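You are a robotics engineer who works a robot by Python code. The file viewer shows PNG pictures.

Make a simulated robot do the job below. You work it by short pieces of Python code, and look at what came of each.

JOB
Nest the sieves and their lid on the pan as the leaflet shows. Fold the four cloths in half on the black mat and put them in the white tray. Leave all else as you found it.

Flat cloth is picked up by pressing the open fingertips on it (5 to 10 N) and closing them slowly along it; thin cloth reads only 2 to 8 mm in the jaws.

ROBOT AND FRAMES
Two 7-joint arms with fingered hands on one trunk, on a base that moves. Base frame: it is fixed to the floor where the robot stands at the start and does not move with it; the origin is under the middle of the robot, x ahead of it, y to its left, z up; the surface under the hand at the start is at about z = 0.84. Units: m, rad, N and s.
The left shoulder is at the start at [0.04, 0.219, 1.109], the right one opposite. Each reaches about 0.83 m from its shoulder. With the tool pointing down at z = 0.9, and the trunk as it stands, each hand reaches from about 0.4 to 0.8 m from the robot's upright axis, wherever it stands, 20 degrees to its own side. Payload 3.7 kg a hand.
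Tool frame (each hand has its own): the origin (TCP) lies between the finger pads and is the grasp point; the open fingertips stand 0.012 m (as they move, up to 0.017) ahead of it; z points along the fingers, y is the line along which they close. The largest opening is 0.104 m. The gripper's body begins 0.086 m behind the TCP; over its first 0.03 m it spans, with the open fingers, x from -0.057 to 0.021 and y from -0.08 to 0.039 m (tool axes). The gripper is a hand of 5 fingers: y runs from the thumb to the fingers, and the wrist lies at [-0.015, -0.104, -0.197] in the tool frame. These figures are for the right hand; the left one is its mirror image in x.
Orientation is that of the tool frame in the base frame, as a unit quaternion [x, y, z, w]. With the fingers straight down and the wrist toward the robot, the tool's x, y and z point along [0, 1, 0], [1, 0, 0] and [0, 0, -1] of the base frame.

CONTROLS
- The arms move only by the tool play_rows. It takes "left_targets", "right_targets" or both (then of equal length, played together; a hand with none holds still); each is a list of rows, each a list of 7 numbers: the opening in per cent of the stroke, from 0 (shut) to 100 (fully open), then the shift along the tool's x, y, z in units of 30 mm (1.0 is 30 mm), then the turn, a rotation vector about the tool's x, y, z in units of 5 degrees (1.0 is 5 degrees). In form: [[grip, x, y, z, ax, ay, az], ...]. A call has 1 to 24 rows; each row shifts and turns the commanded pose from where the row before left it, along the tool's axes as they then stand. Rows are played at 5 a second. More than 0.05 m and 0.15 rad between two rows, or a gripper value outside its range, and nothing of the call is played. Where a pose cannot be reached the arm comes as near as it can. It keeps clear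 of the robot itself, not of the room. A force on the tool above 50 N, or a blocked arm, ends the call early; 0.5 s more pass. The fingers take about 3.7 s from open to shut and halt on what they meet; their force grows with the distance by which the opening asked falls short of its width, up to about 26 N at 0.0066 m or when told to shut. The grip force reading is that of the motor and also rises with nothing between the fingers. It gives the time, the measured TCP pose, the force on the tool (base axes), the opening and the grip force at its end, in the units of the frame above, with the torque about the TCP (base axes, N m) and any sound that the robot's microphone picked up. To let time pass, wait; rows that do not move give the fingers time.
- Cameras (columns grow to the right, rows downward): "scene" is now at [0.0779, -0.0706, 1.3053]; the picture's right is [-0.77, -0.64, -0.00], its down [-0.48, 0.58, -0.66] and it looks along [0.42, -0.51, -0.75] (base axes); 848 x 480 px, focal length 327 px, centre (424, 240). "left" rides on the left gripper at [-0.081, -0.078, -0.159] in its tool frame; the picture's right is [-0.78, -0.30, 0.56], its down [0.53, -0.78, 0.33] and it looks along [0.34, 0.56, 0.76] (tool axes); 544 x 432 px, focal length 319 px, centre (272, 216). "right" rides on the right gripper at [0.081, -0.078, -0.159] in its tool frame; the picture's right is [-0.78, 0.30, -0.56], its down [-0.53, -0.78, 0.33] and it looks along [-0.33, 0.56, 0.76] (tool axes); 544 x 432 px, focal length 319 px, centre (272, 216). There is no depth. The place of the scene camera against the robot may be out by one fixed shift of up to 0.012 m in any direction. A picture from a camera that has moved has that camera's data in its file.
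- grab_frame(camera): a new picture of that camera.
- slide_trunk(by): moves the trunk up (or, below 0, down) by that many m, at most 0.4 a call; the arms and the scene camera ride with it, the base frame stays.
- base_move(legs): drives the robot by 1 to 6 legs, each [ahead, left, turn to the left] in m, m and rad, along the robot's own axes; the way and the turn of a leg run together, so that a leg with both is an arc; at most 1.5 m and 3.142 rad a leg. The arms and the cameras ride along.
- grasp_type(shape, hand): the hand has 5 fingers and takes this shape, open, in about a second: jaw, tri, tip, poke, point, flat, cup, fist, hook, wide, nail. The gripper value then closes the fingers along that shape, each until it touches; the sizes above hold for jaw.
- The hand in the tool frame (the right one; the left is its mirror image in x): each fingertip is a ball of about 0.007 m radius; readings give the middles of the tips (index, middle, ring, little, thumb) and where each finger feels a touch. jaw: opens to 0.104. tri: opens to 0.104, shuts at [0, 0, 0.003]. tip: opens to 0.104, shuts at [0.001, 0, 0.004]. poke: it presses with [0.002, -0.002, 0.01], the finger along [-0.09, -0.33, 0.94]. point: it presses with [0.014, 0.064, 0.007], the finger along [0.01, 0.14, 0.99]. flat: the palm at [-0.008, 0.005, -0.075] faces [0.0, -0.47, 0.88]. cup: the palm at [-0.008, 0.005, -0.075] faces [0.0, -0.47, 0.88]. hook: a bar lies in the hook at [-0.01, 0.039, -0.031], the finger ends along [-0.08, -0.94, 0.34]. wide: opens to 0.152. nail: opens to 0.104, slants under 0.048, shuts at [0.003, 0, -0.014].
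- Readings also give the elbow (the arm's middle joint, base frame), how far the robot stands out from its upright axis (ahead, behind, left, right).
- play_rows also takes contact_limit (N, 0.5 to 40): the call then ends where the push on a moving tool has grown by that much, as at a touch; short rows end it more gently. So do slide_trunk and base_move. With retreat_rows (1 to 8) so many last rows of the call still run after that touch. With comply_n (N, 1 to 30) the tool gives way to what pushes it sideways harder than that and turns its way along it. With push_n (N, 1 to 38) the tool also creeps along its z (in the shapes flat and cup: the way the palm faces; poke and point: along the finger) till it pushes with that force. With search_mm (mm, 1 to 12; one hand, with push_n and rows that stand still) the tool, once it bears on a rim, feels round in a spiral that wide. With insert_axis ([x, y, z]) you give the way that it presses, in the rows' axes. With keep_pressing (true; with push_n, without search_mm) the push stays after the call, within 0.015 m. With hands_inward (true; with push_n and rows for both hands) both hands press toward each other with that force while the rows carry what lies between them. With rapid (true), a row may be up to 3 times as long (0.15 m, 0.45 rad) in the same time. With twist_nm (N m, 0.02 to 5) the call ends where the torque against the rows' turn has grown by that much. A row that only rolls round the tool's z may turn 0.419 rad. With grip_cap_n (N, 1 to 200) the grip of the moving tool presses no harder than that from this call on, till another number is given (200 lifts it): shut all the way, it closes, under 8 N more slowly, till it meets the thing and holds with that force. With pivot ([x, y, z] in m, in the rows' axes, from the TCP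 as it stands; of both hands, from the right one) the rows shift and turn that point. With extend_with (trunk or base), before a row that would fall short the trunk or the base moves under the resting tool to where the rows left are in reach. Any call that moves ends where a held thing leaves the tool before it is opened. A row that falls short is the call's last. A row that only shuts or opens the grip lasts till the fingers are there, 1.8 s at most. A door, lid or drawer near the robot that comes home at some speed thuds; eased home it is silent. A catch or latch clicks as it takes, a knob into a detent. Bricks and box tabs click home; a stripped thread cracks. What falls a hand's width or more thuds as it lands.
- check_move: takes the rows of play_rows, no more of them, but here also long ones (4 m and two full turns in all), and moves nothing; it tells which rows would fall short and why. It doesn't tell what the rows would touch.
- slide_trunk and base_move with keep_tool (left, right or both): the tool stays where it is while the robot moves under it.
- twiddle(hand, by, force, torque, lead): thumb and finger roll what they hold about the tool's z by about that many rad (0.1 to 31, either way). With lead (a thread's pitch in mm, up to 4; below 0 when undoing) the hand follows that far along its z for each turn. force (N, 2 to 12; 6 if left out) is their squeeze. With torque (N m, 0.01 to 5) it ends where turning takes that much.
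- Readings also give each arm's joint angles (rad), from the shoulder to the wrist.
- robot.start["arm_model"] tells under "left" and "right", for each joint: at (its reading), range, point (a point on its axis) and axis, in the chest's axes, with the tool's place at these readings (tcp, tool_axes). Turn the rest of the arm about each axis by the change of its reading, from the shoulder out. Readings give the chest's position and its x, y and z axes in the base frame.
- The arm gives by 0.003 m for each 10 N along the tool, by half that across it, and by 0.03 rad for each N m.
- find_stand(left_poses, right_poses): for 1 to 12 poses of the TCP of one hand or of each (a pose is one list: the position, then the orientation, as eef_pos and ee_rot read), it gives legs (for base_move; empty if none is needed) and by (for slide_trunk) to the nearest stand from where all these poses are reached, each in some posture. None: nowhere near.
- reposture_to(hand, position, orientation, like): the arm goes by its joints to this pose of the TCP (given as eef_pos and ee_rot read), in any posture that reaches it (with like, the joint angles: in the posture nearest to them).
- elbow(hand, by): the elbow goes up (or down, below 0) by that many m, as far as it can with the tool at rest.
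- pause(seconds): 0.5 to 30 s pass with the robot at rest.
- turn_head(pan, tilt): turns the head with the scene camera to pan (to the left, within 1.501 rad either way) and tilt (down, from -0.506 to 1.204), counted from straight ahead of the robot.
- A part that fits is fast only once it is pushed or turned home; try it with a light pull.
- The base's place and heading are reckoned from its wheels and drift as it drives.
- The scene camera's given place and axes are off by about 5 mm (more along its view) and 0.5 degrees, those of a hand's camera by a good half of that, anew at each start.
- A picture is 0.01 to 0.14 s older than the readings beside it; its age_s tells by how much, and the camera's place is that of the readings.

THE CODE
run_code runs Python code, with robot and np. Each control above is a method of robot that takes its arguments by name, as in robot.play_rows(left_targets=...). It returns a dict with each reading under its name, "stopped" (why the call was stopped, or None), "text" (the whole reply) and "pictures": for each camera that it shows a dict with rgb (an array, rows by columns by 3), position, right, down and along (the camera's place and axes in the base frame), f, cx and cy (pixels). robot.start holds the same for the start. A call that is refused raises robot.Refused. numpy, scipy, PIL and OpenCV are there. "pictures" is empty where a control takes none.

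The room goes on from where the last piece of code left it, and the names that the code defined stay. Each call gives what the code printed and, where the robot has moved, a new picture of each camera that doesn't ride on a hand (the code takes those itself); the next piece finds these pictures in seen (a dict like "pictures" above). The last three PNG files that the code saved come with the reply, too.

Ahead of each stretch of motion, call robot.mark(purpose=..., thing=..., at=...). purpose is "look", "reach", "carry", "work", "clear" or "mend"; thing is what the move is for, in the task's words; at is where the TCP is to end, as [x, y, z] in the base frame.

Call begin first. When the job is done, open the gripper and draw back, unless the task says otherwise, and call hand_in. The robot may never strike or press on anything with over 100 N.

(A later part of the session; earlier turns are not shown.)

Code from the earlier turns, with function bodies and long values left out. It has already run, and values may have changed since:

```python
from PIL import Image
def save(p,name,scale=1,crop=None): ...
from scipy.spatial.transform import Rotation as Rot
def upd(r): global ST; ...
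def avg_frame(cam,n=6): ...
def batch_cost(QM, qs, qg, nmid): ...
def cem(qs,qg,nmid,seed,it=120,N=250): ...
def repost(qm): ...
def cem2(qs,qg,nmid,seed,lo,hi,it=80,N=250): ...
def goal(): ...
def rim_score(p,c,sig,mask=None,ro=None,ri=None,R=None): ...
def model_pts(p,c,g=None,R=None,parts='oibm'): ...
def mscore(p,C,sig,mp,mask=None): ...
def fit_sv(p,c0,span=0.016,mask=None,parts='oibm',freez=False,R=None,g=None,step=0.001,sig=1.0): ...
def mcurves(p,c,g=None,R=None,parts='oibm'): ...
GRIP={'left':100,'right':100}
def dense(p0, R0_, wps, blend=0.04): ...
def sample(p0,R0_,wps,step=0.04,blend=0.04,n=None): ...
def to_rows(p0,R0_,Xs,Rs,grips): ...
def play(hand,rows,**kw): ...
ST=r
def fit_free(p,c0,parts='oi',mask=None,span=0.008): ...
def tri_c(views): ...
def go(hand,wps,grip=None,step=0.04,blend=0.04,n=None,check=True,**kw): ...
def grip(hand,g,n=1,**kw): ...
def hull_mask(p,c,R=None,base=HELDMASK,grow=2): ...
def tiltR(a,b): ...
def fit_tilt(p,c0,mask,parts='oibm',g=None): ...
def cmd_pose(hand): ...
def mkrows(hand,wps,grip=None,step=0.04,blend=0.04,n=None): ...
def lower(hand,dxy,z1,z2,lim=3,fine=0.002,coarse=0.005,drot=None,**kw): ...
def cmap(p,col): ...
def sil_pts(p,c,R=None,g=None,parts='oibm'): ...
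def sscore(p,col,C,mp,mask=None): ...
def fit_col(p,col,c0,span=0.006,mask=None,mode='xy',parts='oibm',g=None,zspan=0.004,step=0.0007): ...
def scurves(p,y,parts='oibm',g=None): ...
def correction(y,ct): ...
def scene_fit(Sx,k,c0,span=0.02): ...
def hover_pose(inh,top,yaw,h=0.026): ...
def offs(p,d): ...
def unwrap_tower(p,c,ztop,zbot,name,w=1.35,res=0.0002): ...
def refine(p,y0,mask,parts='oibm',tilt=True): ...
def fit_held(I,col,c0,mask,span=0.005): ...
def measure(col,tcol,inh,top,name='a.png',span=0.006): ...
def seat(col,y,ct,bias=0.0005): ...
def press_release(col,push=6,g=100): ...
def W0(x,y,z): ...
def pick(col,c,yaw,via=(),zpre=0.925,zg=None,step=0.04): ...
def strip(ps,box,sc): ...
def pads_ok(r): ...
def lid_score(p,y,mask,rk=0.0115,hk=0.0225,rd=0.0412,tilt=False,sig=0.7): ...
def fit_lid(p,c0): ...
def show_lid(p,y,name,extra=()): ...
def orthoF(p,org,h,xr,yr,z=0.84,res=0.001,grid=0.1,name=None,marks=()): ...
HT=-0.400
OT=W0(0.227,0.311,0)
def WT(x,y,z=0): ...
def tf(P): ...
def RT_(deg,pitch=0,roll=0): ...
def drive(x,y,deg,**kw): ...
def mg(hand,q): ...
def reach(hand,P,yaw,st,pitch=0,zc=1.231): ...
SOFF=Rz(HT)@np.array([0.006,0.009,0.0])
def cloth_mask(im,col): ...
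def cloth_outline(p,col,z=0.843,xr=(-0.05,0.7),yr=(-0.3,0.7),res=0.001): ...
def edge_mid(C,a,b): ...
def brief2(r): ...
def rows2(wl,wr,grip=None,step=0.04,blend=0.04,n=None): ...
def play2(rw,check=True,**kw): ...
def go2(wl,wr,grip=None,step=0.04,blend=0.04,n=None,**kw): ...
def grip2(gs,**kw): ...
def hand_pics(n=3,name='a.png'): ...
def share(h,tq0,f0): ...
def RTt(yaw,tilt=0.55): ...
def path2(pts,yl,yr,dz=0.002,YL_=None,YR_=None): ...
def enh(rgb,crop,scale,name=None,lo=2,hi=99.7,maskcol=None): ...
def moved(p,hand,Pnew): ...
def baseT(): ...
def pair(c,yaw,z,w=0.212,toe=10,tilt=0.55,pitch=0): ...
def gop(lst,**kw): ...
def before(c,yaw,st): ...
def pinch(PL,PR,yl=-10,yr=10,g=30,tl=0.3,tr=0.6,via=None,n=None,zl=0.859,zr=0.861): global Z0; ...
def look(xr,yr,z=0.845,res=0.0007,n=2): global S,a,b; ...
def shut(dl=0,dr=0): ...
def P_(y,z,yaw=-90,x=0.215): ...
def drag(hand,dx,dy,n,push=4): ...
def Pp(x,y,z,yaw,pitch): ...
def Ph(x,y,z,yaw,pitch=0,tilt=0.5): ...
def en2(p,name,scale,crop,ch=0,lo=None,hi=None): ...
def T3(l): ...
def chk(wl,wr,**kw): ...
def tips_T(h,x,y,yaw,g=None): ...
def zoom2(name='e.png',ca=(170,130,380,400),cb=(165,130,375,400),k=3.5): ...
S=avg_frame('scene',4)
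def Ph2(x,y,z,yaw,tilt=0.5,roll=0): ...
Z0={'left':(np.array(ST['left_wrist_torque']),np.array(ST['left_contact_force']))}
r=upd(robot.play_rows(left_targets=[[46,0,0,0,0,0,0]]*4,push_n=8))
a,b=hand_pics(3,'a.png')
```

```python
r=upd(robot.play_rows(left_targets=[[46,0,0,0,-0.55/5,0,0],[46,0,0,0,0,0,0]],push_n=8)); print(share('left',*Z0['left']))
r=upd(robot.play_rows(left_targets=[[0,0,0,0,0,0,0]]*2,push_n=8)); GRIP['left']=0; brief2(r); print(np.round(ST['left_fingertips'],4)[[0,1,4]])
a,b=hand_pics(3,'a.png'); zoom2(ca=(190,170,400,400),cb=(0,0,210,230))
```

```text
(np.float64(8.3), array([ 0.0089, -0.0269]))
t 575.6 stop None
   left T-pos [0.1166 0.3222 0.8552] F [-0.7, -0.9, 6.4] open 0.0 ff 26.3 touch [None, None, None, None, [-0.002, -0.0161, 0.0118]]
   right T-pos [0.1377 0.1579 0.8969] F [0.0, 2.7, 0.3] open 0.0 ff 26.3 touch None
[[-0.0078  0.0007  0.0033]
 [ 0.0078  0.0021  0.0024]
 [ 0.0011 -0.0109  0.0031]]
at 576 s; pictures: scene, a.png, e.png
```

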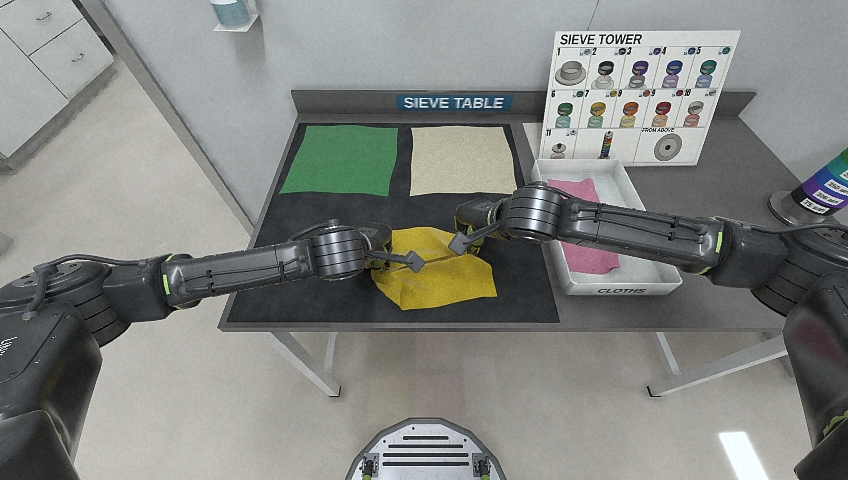

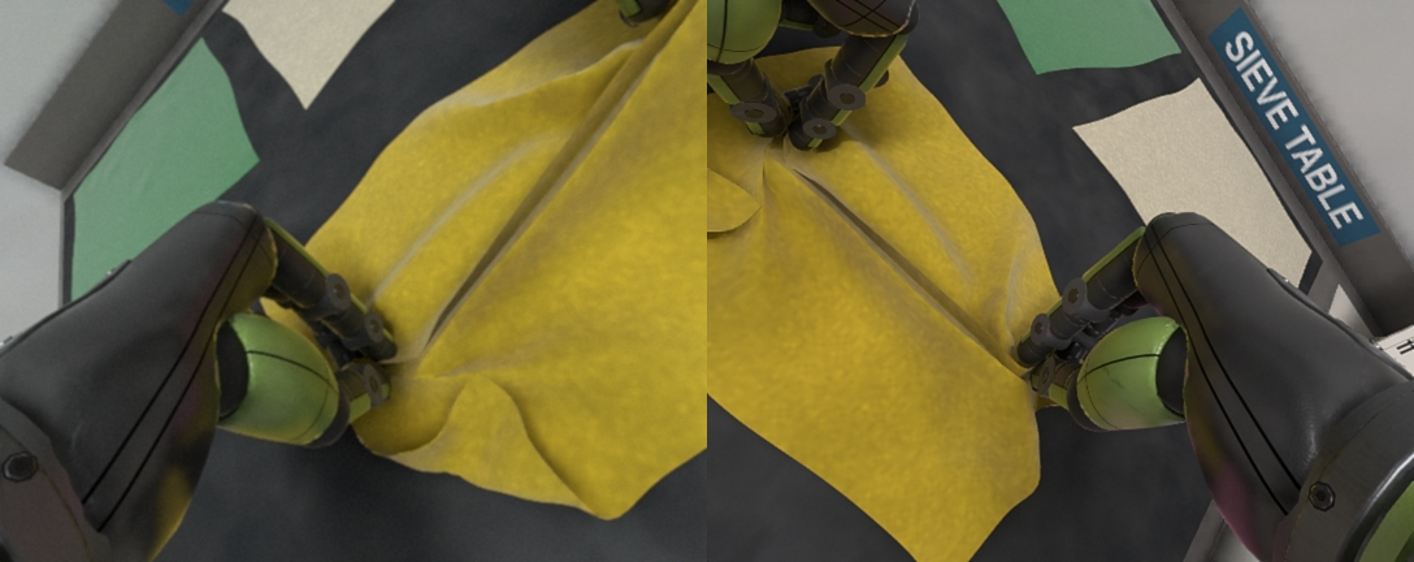

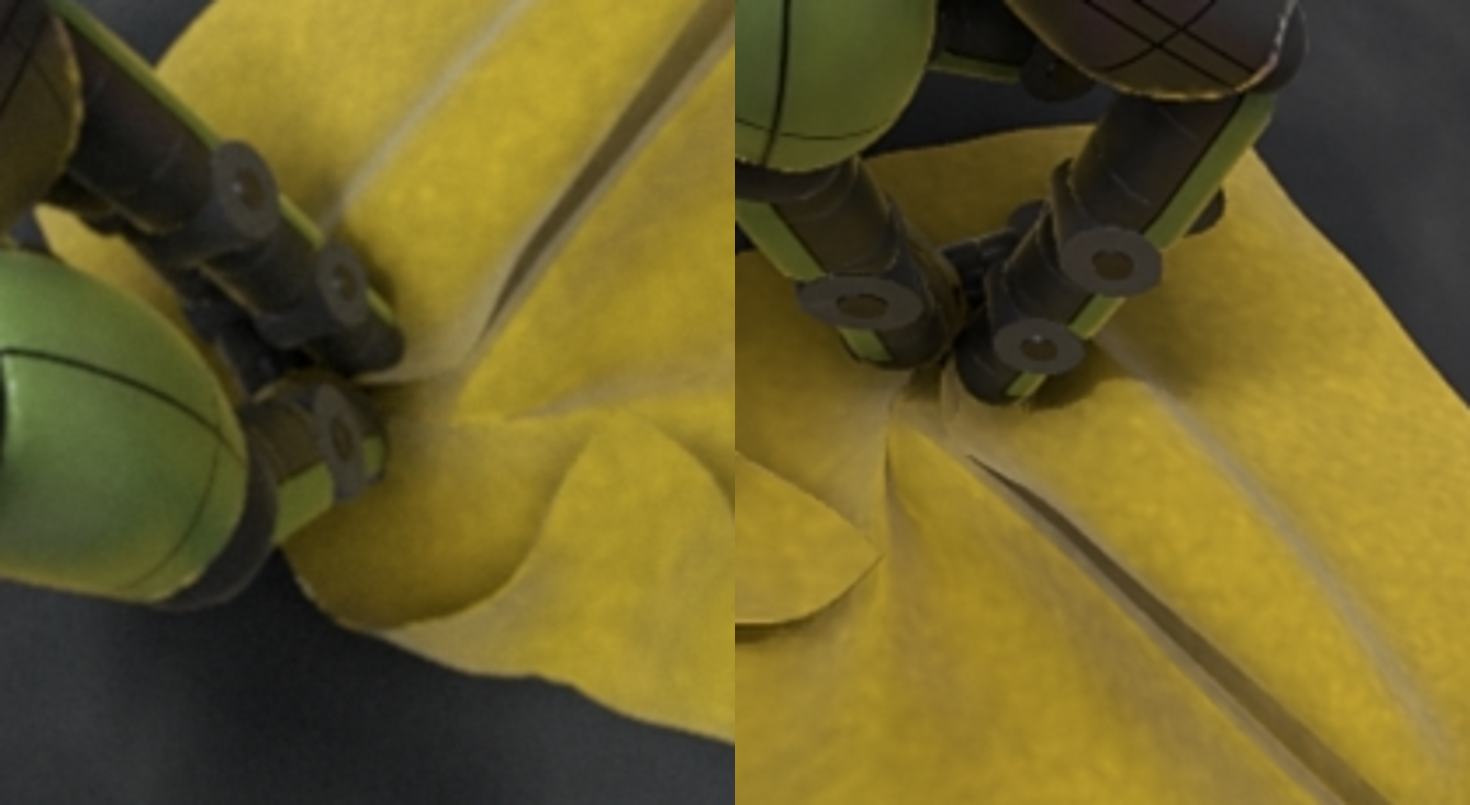

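```python
robot.mark(purpose='work',thing='yellow cloth',at=list(map(float,WT(0.25,0.158,1.0))))
W=0.168
r=go2([Ph(0.125,0.325,0.92,-15),Ph(0.15,0.326,0.98,-17),Ph(0.25,0.326,1.0,-17)],[Ph(0.135,0.158,0.93,21),Ph(0.15,0.158,0.982,17),Ph(0.25,0.158,1.002,17)],n=10,blend=0.03)
a,b=hand_pics(4,'a.png'); S=avg_frame('scene',4); save(S,'s.png',7,(340,130,510,265))
print([np.round(np.array(r[h+'_fingertips'])[[0,1,4],1],4) for h in ('left','right')])
```

```text
t 578.2 stop None
   left T-pos [0.2507 0.326  1.0002] F [0.4, -0.2, 0.7] open 0.0 ff 26.1 touch None
   right T-pos [0.2501 0.1582 1.0015] F [-0.5, 1.9, 0.7] open 0.0 ff 26.0 touch None
[array([ 0.0007,  0.002 , -0.0109]), array([ 0.001 ,  0.0044, -0.0063])]
at 579 s; pictures: scene, a.png, s.png
```

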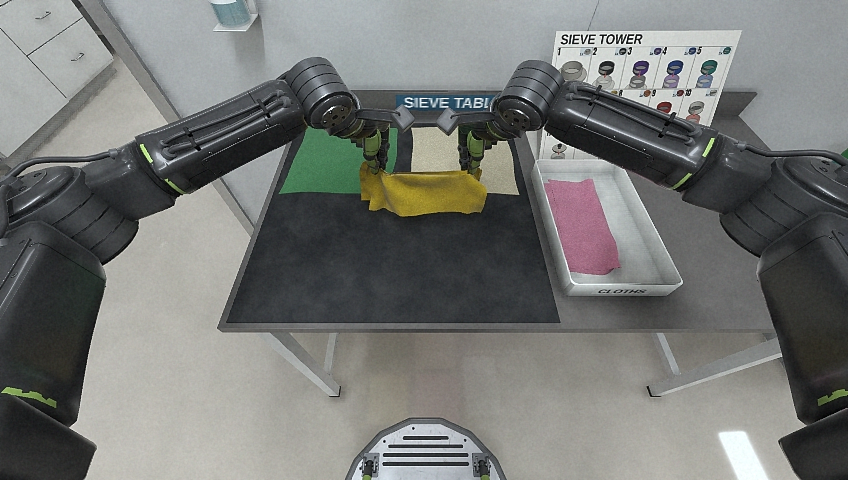

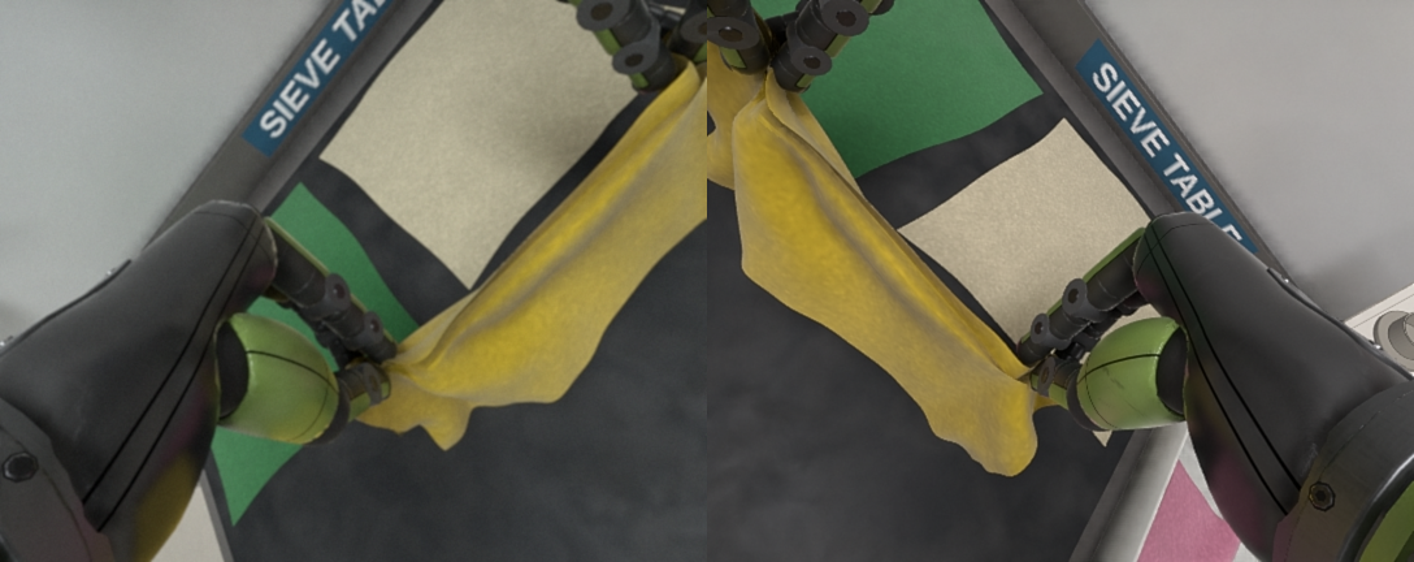

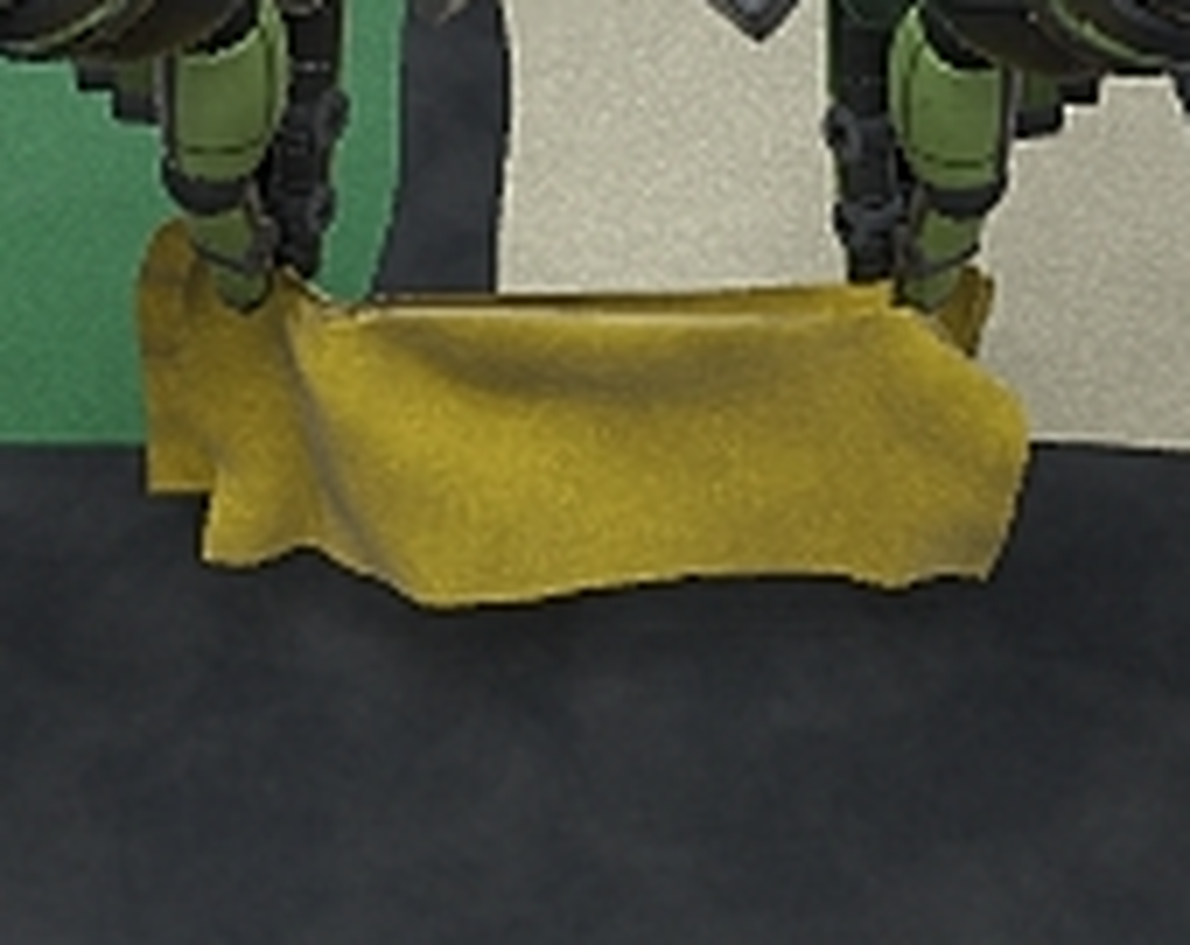

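```python
robot.mark(purpose='work',thing='yellow cloth',at=list(map(float,WT(0.07,0.158,0.863))))
pts=[(0.235,0.972),(0.155,0.943),(0.105,0.902),(0.07,0.861)]
r=go2([Ph(x,0.327,z,-17) for x,z in pts],[Ph(x,0.157,z+0.002,17) for x,z in pts],n=13,blend=0.025)
look((0.0,0.28),(0.08,0.40),z=0.848,res=0.00055,n=4); save(S,'s.png',7,(340,200,510,325))
```

```text
t 582.4 stop None
   left T-pos [0.0706 0.3273 0.8605] F [0.1, -0.8, 1.0] open 0.0 ff 25.8 touch None
   right T-pos [0.0698 0.1569 0.8624] F [-0.4, 1.7, 0.8] open 0.0 ff 26.3 touch None
at 582 s; pictures: scene, a.png, o.png, s.png
```

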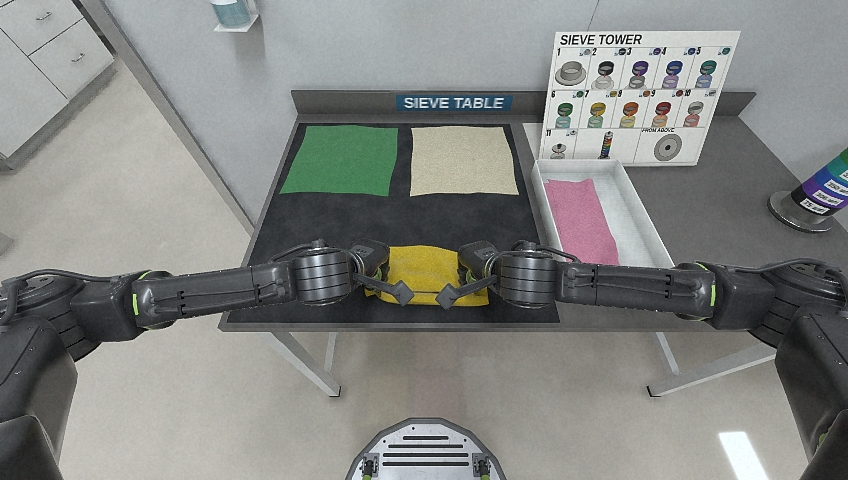

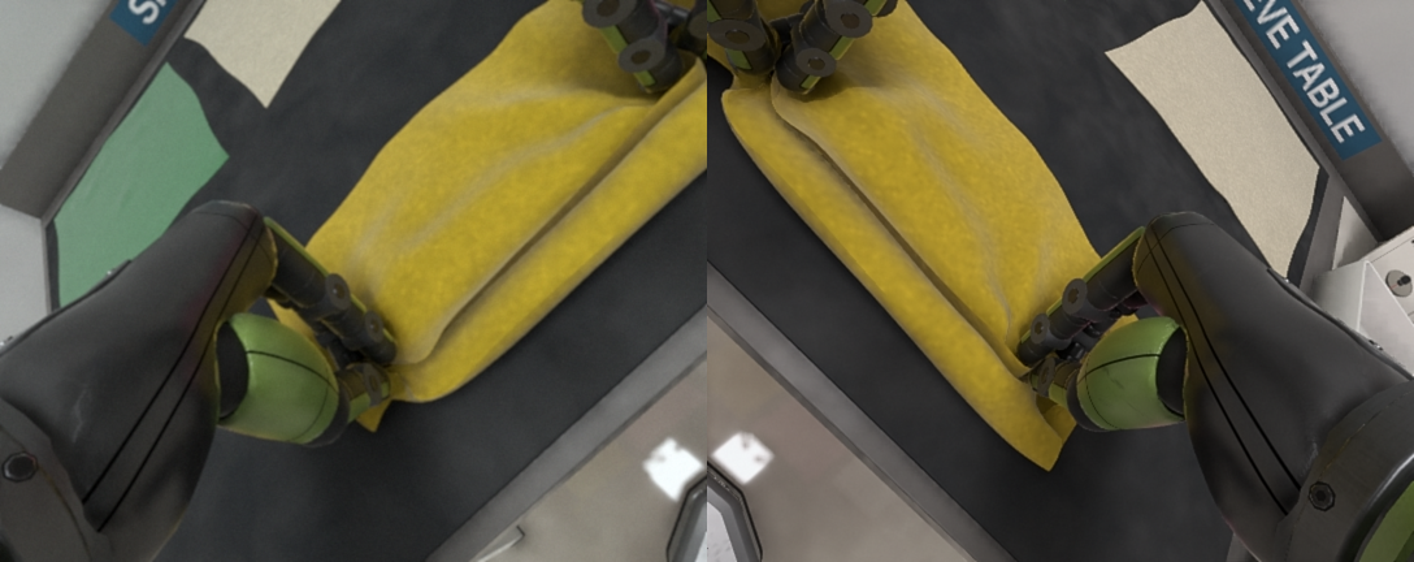

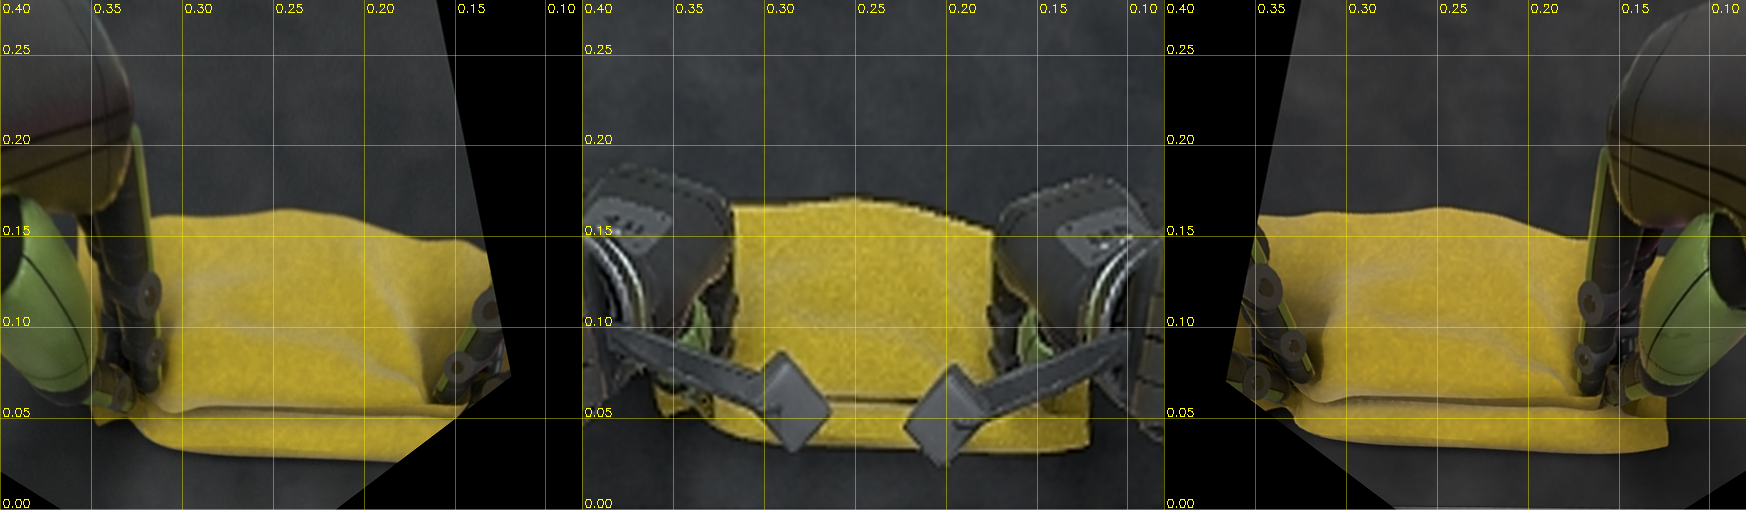

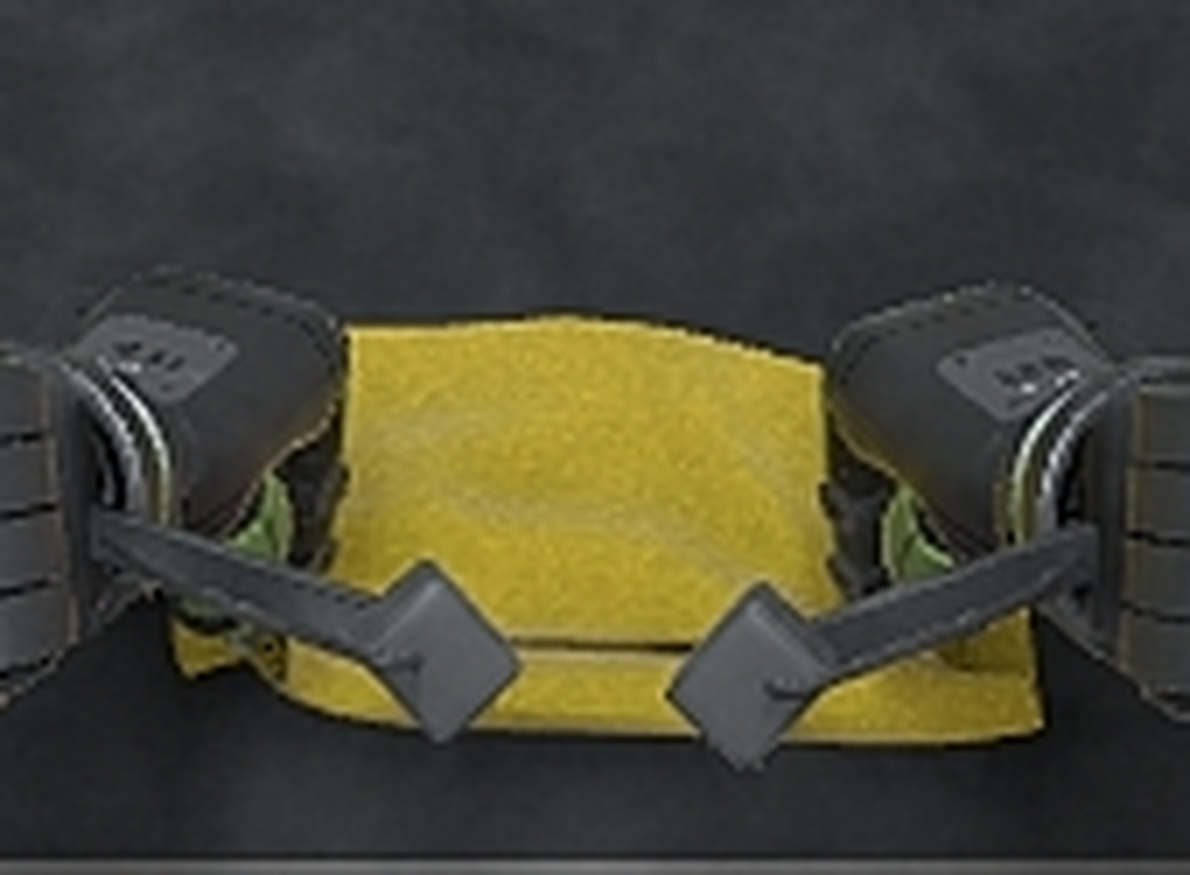

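```python
robot.mark(purpose='mend',thing='yellow cloth',at=list(map(float,WT(0.19,0.157,0.863))))
yc=0.242
P_=lambda x,z,p: pair((x,yc),0,z,w=0.17,toe=17,tilt=0.5,pitch=p)
r=gop([P_(0.03,0.935,-10),P_(-0.05,0.968,-25),P_(-0.058,0.915,-26)],n=11,blend=0.025)
a,b=hand_pics(2,'a.png')
```

```text
t 585.1 stop None
   left T-pos [-0.0577  0.3272  0.9147] F [0.0, 0.1, 1.1] open 0.0 ff 26.3 touch None
   right T-pos [-0.0584  0.1568  0.9163] F [-0.3, 1.7, 0.3] open 0.0 ff 25.6 touch None
at 586 s; pictures: scene, a.png
```

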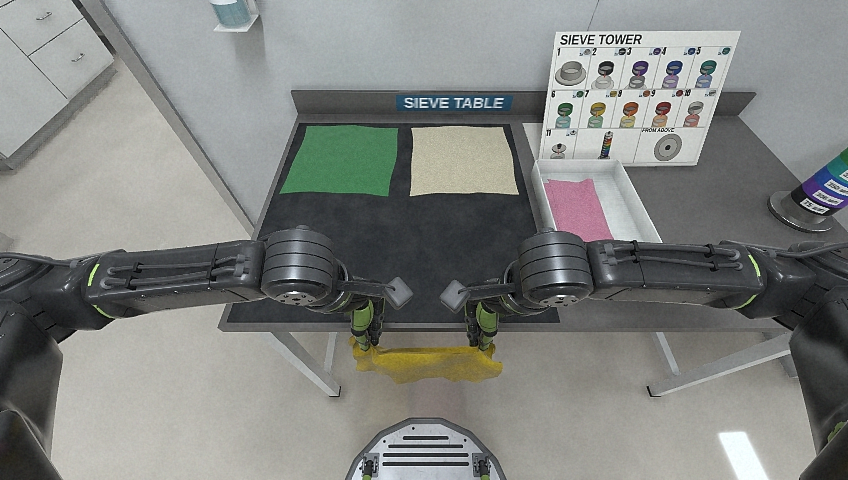

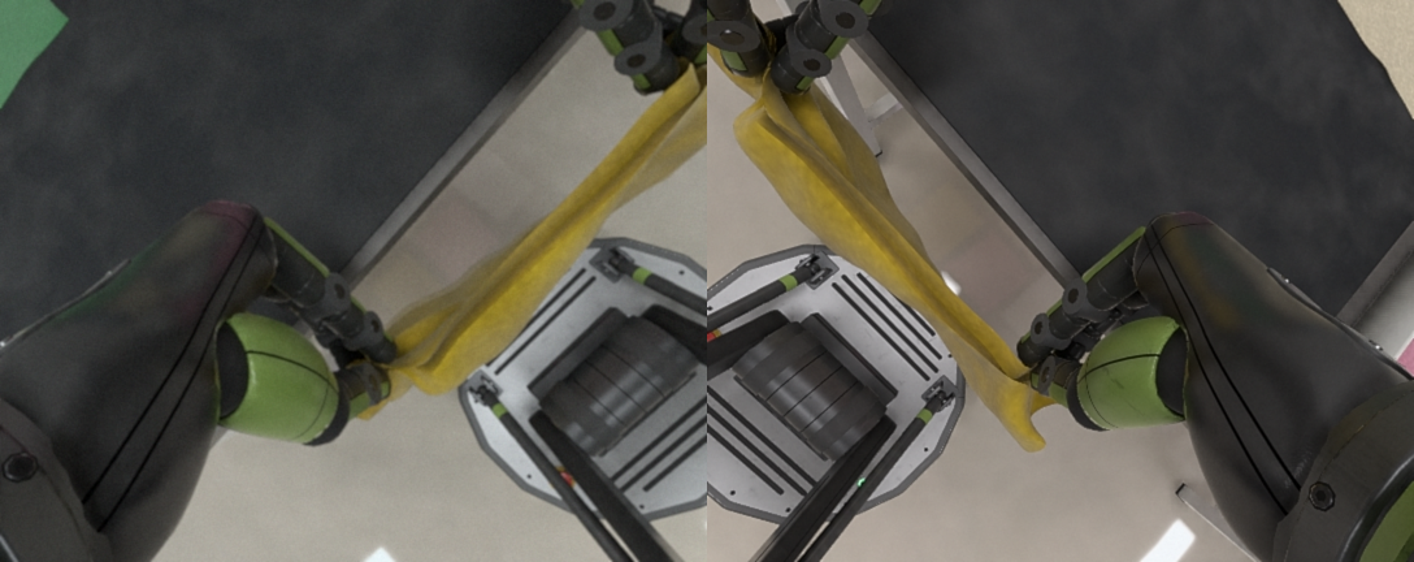

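```python
r=gop([P_(0.01,0.905,-24),P_(0.10,0.885,-12),P_(0.165,0.862,0)],n=13,blend=0.025)
look((0.0,0.28),(0.08,0.40),z=0.848,res=0.00055,n=4); save(S,'s.png',7,(340,200,510,325))
```

```text
t 589.3 stop None
   left T-pos [0.165  0.3274 0.8622] F [-0.5, -1.5, 2.0] open 0.0 ff 26.0 touch None
   right T-pos [0.1647 0.1571 0.8639] F [0.1, 2.5, 0.7] open 0.0 ff 26.2 touch None
at 589 s; pictures: scene, a.png, o.png, s.png
```

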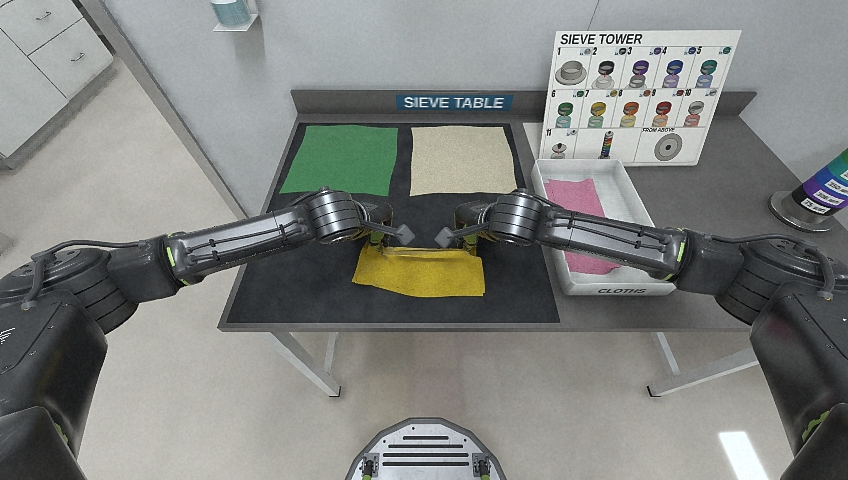

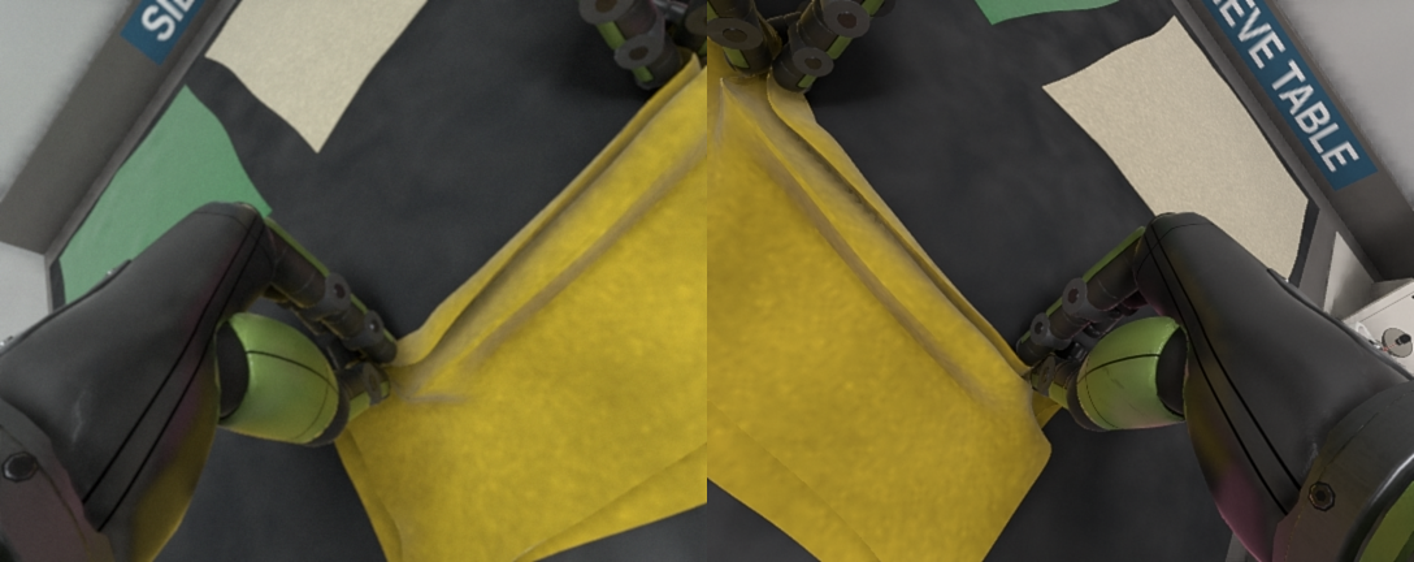

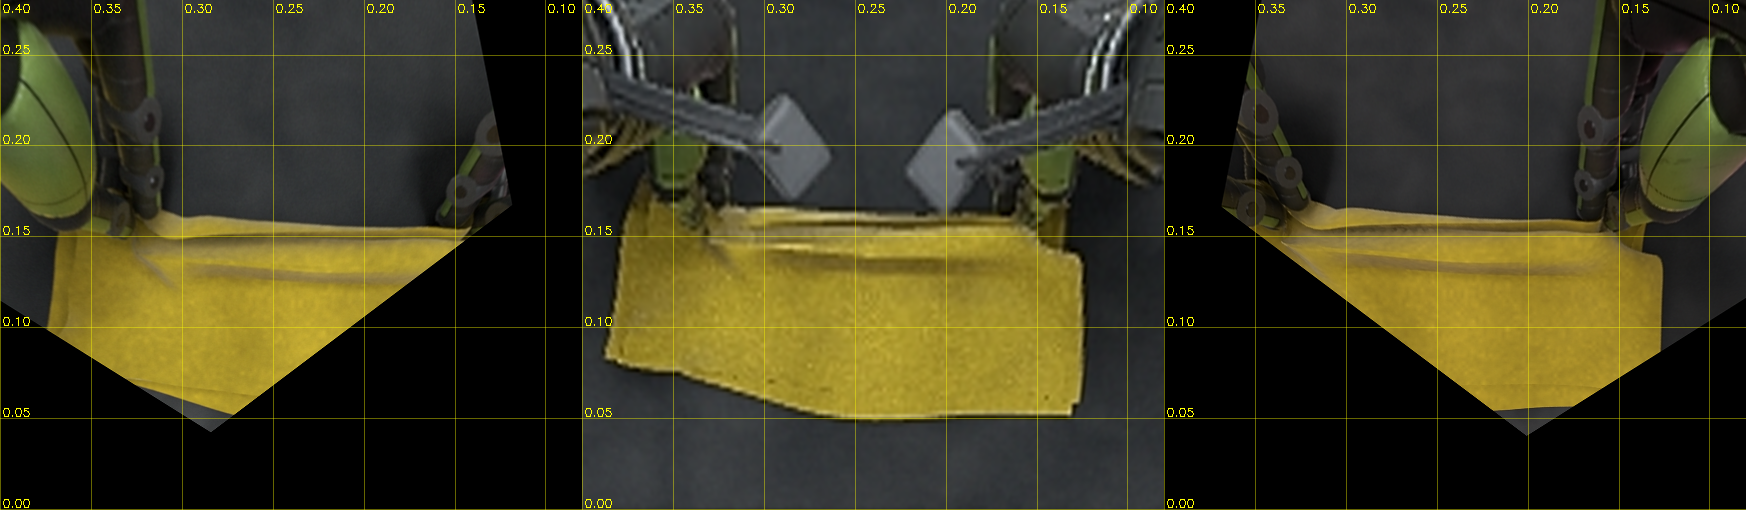

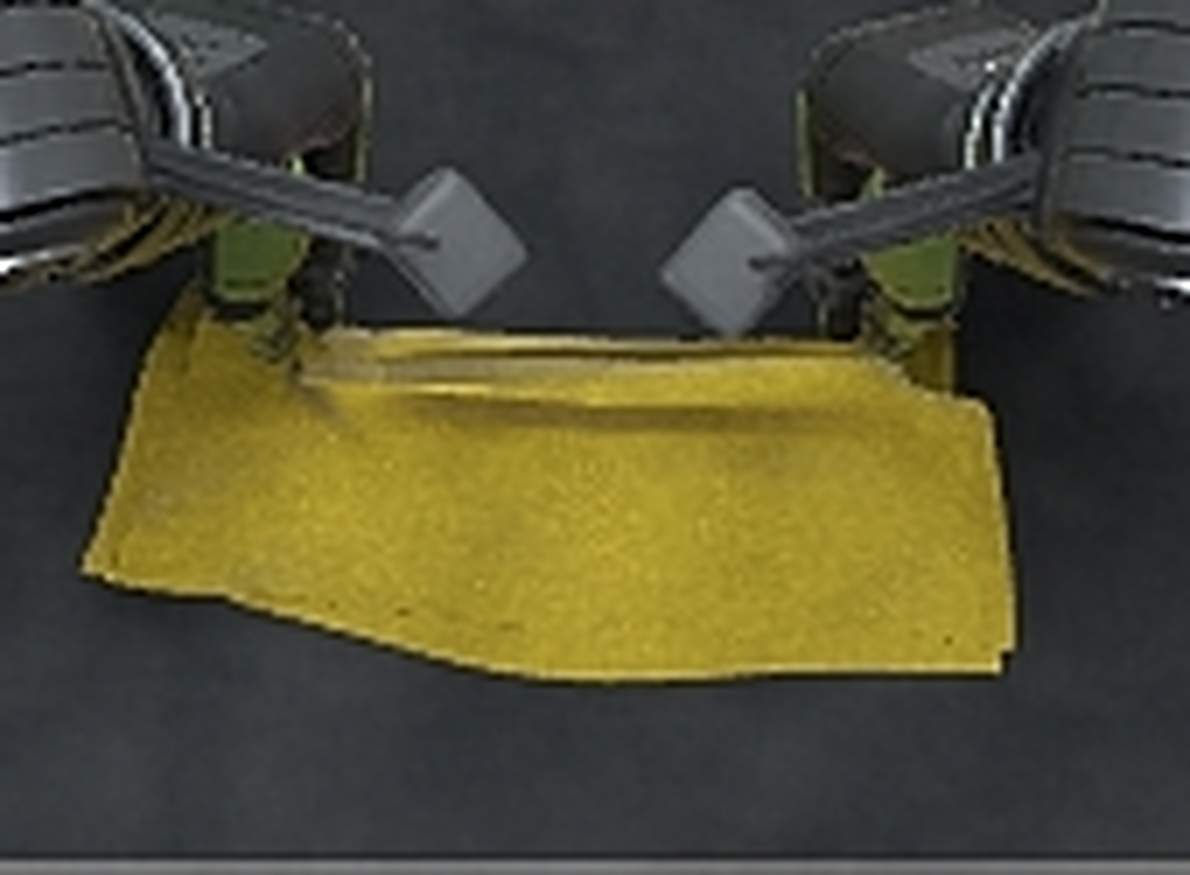

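```python
robot.mark(purpose='work',thing='yellow cloth',at=list(map(float,WT(0.165,0.157,0.864))))
r=grip2([24])
look((0.03,0.23),(0.10,0.40),z=0.85,res=0.0005,n=4); zoom2(ca=(190,170,400,400),cb=(145,170,355,400)); save(S,'s.png',7,(340,200,510,325))
```

```text
t 590.6 stop None
   left T-pos [0.1649 0.3281 0.8616] F [0.5, 0.0, 0.7] open 0.0241 ff 0.1 touch None
   right T-pos [0.1648 0.1572 0.8638] F [-0.8, 1.2, 0.8] open 0.0278 ff 0.0 touch None
at 591 s; pictures: scene, o.png, e.png, s.png
```

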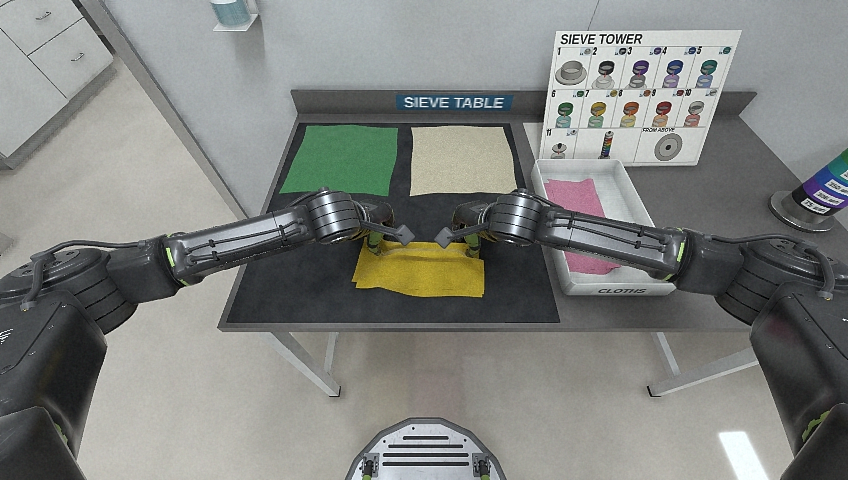

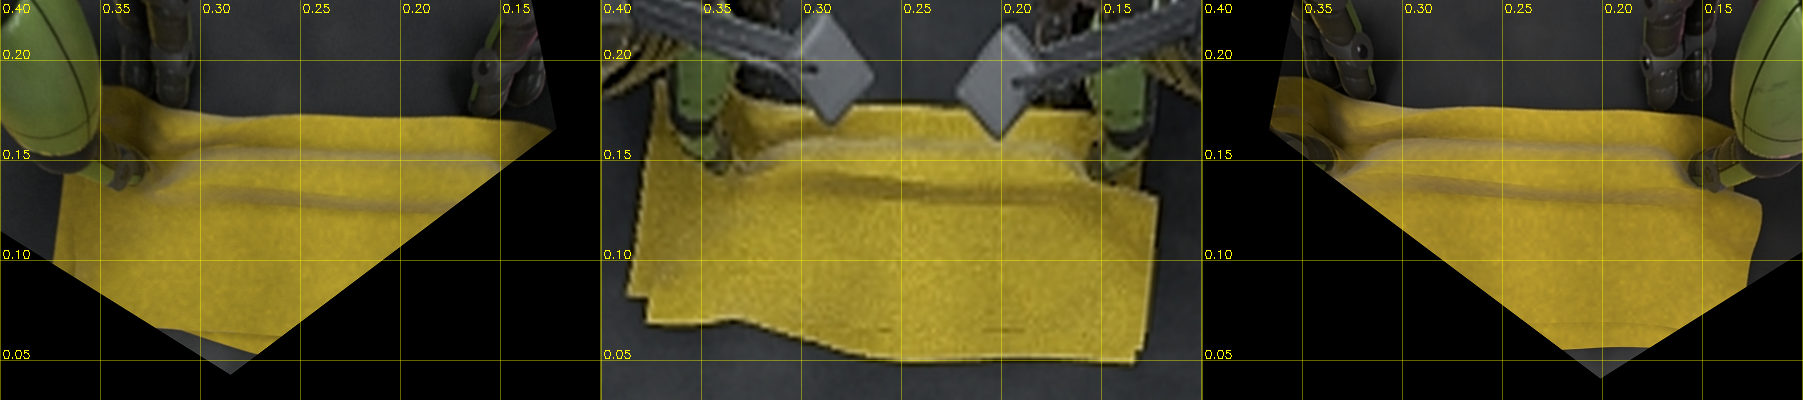

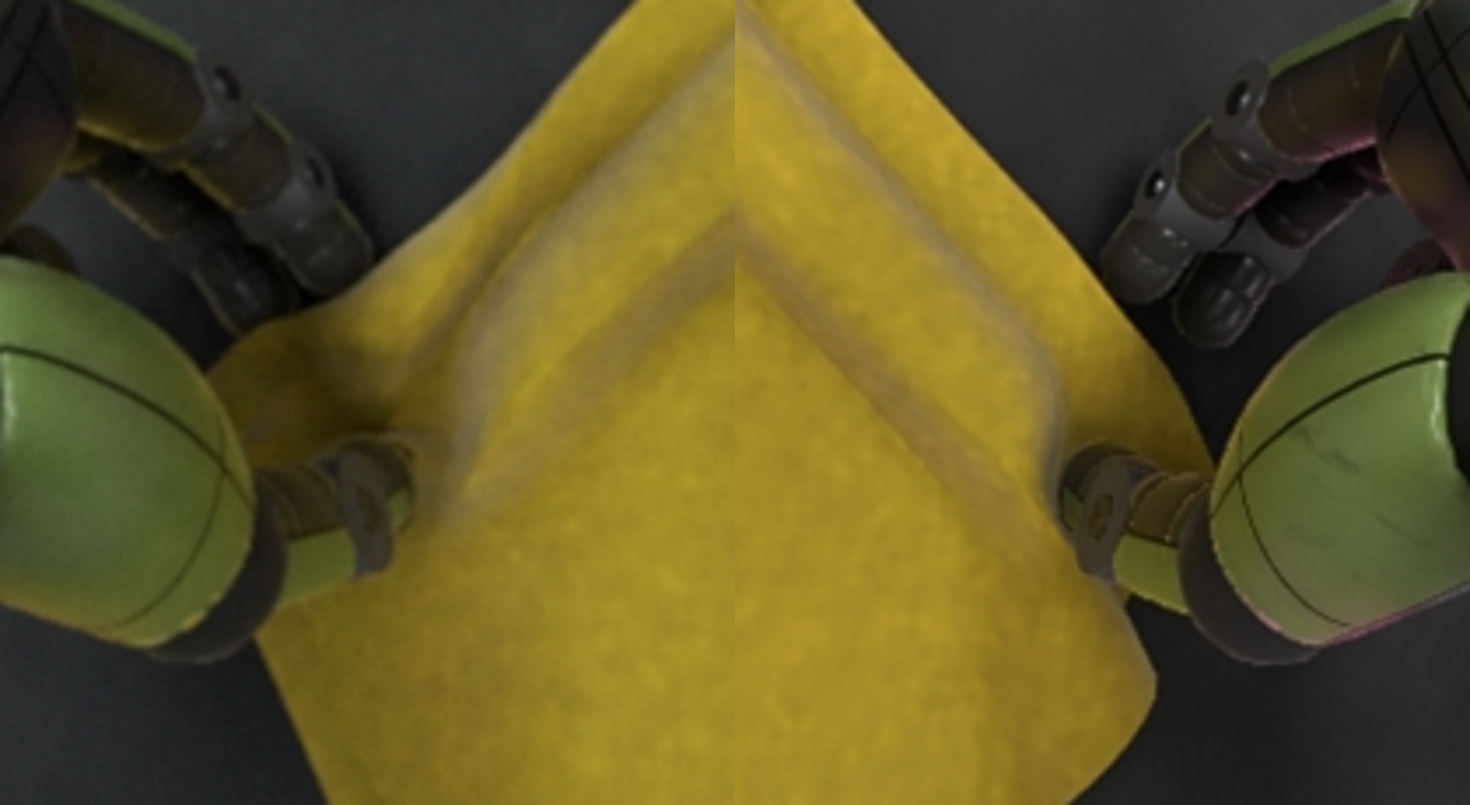

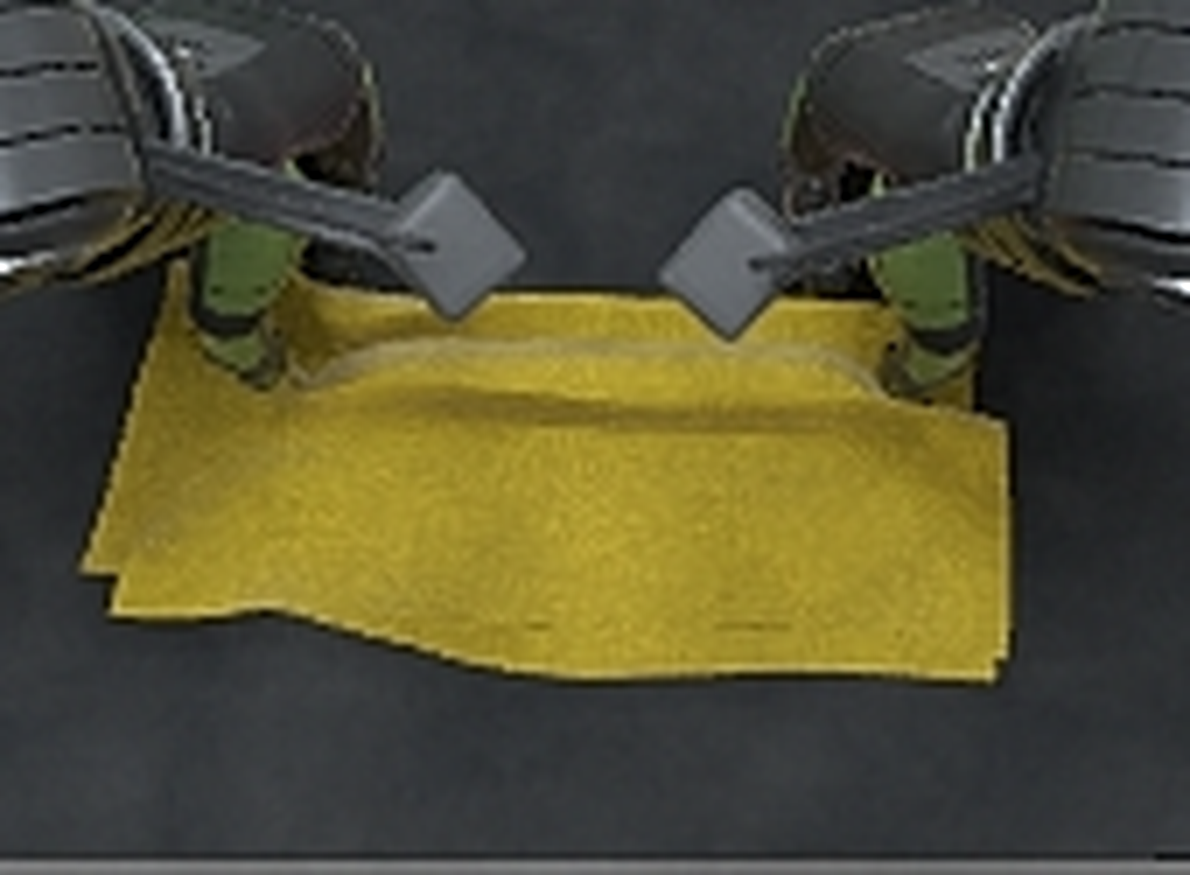

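```python
robot.mark(purpose='reach',thing='yellow cloth',at=list(map(float,WT(0.165,0.157,0.857))))
Z0={h:(np.array(ST[h+'_wrist_torque']),np.array(ST[h+'_contact_force'])) for h in ('left','right')}
r=play2(dict(left=[[24,0,0,0.1,0.2/5,0,0]]+[[24,0,0,0,0,0,0]]*3,right=[[24,0,0,0.1,0.6/5,0,0]]+[[24,0,0,0,0,0,0]]*3),check=False,push_n=7); print([share(h,*Z0[h]) for h in Z0])
a,b=hand_pics(3,'a.png'); zoom2(ca=(190,170,400,400),cb=(145,170,355,400))
```

```text
t 591.8 stop None
   left T-pos [0.1651 0.3272 0.8553] F [-0.1, 0.5, 7.9] open 0.0246 ff 0.0 touch [[-0.0122, 0.0195, 0.0124], None, None, None, None]
   right T-pos [0.165  0.1579 0.8577] F [-2.1, 1.0, 9.0] open 0.0249 ff 0.1 touch None
[(np.float64(7.2), array([-0.003 , -0.0089])), (np.float64(8.2), array([ 0.0065, -0.022 ]))]
at 592 s; pictures: scene, a.png, e.png
```

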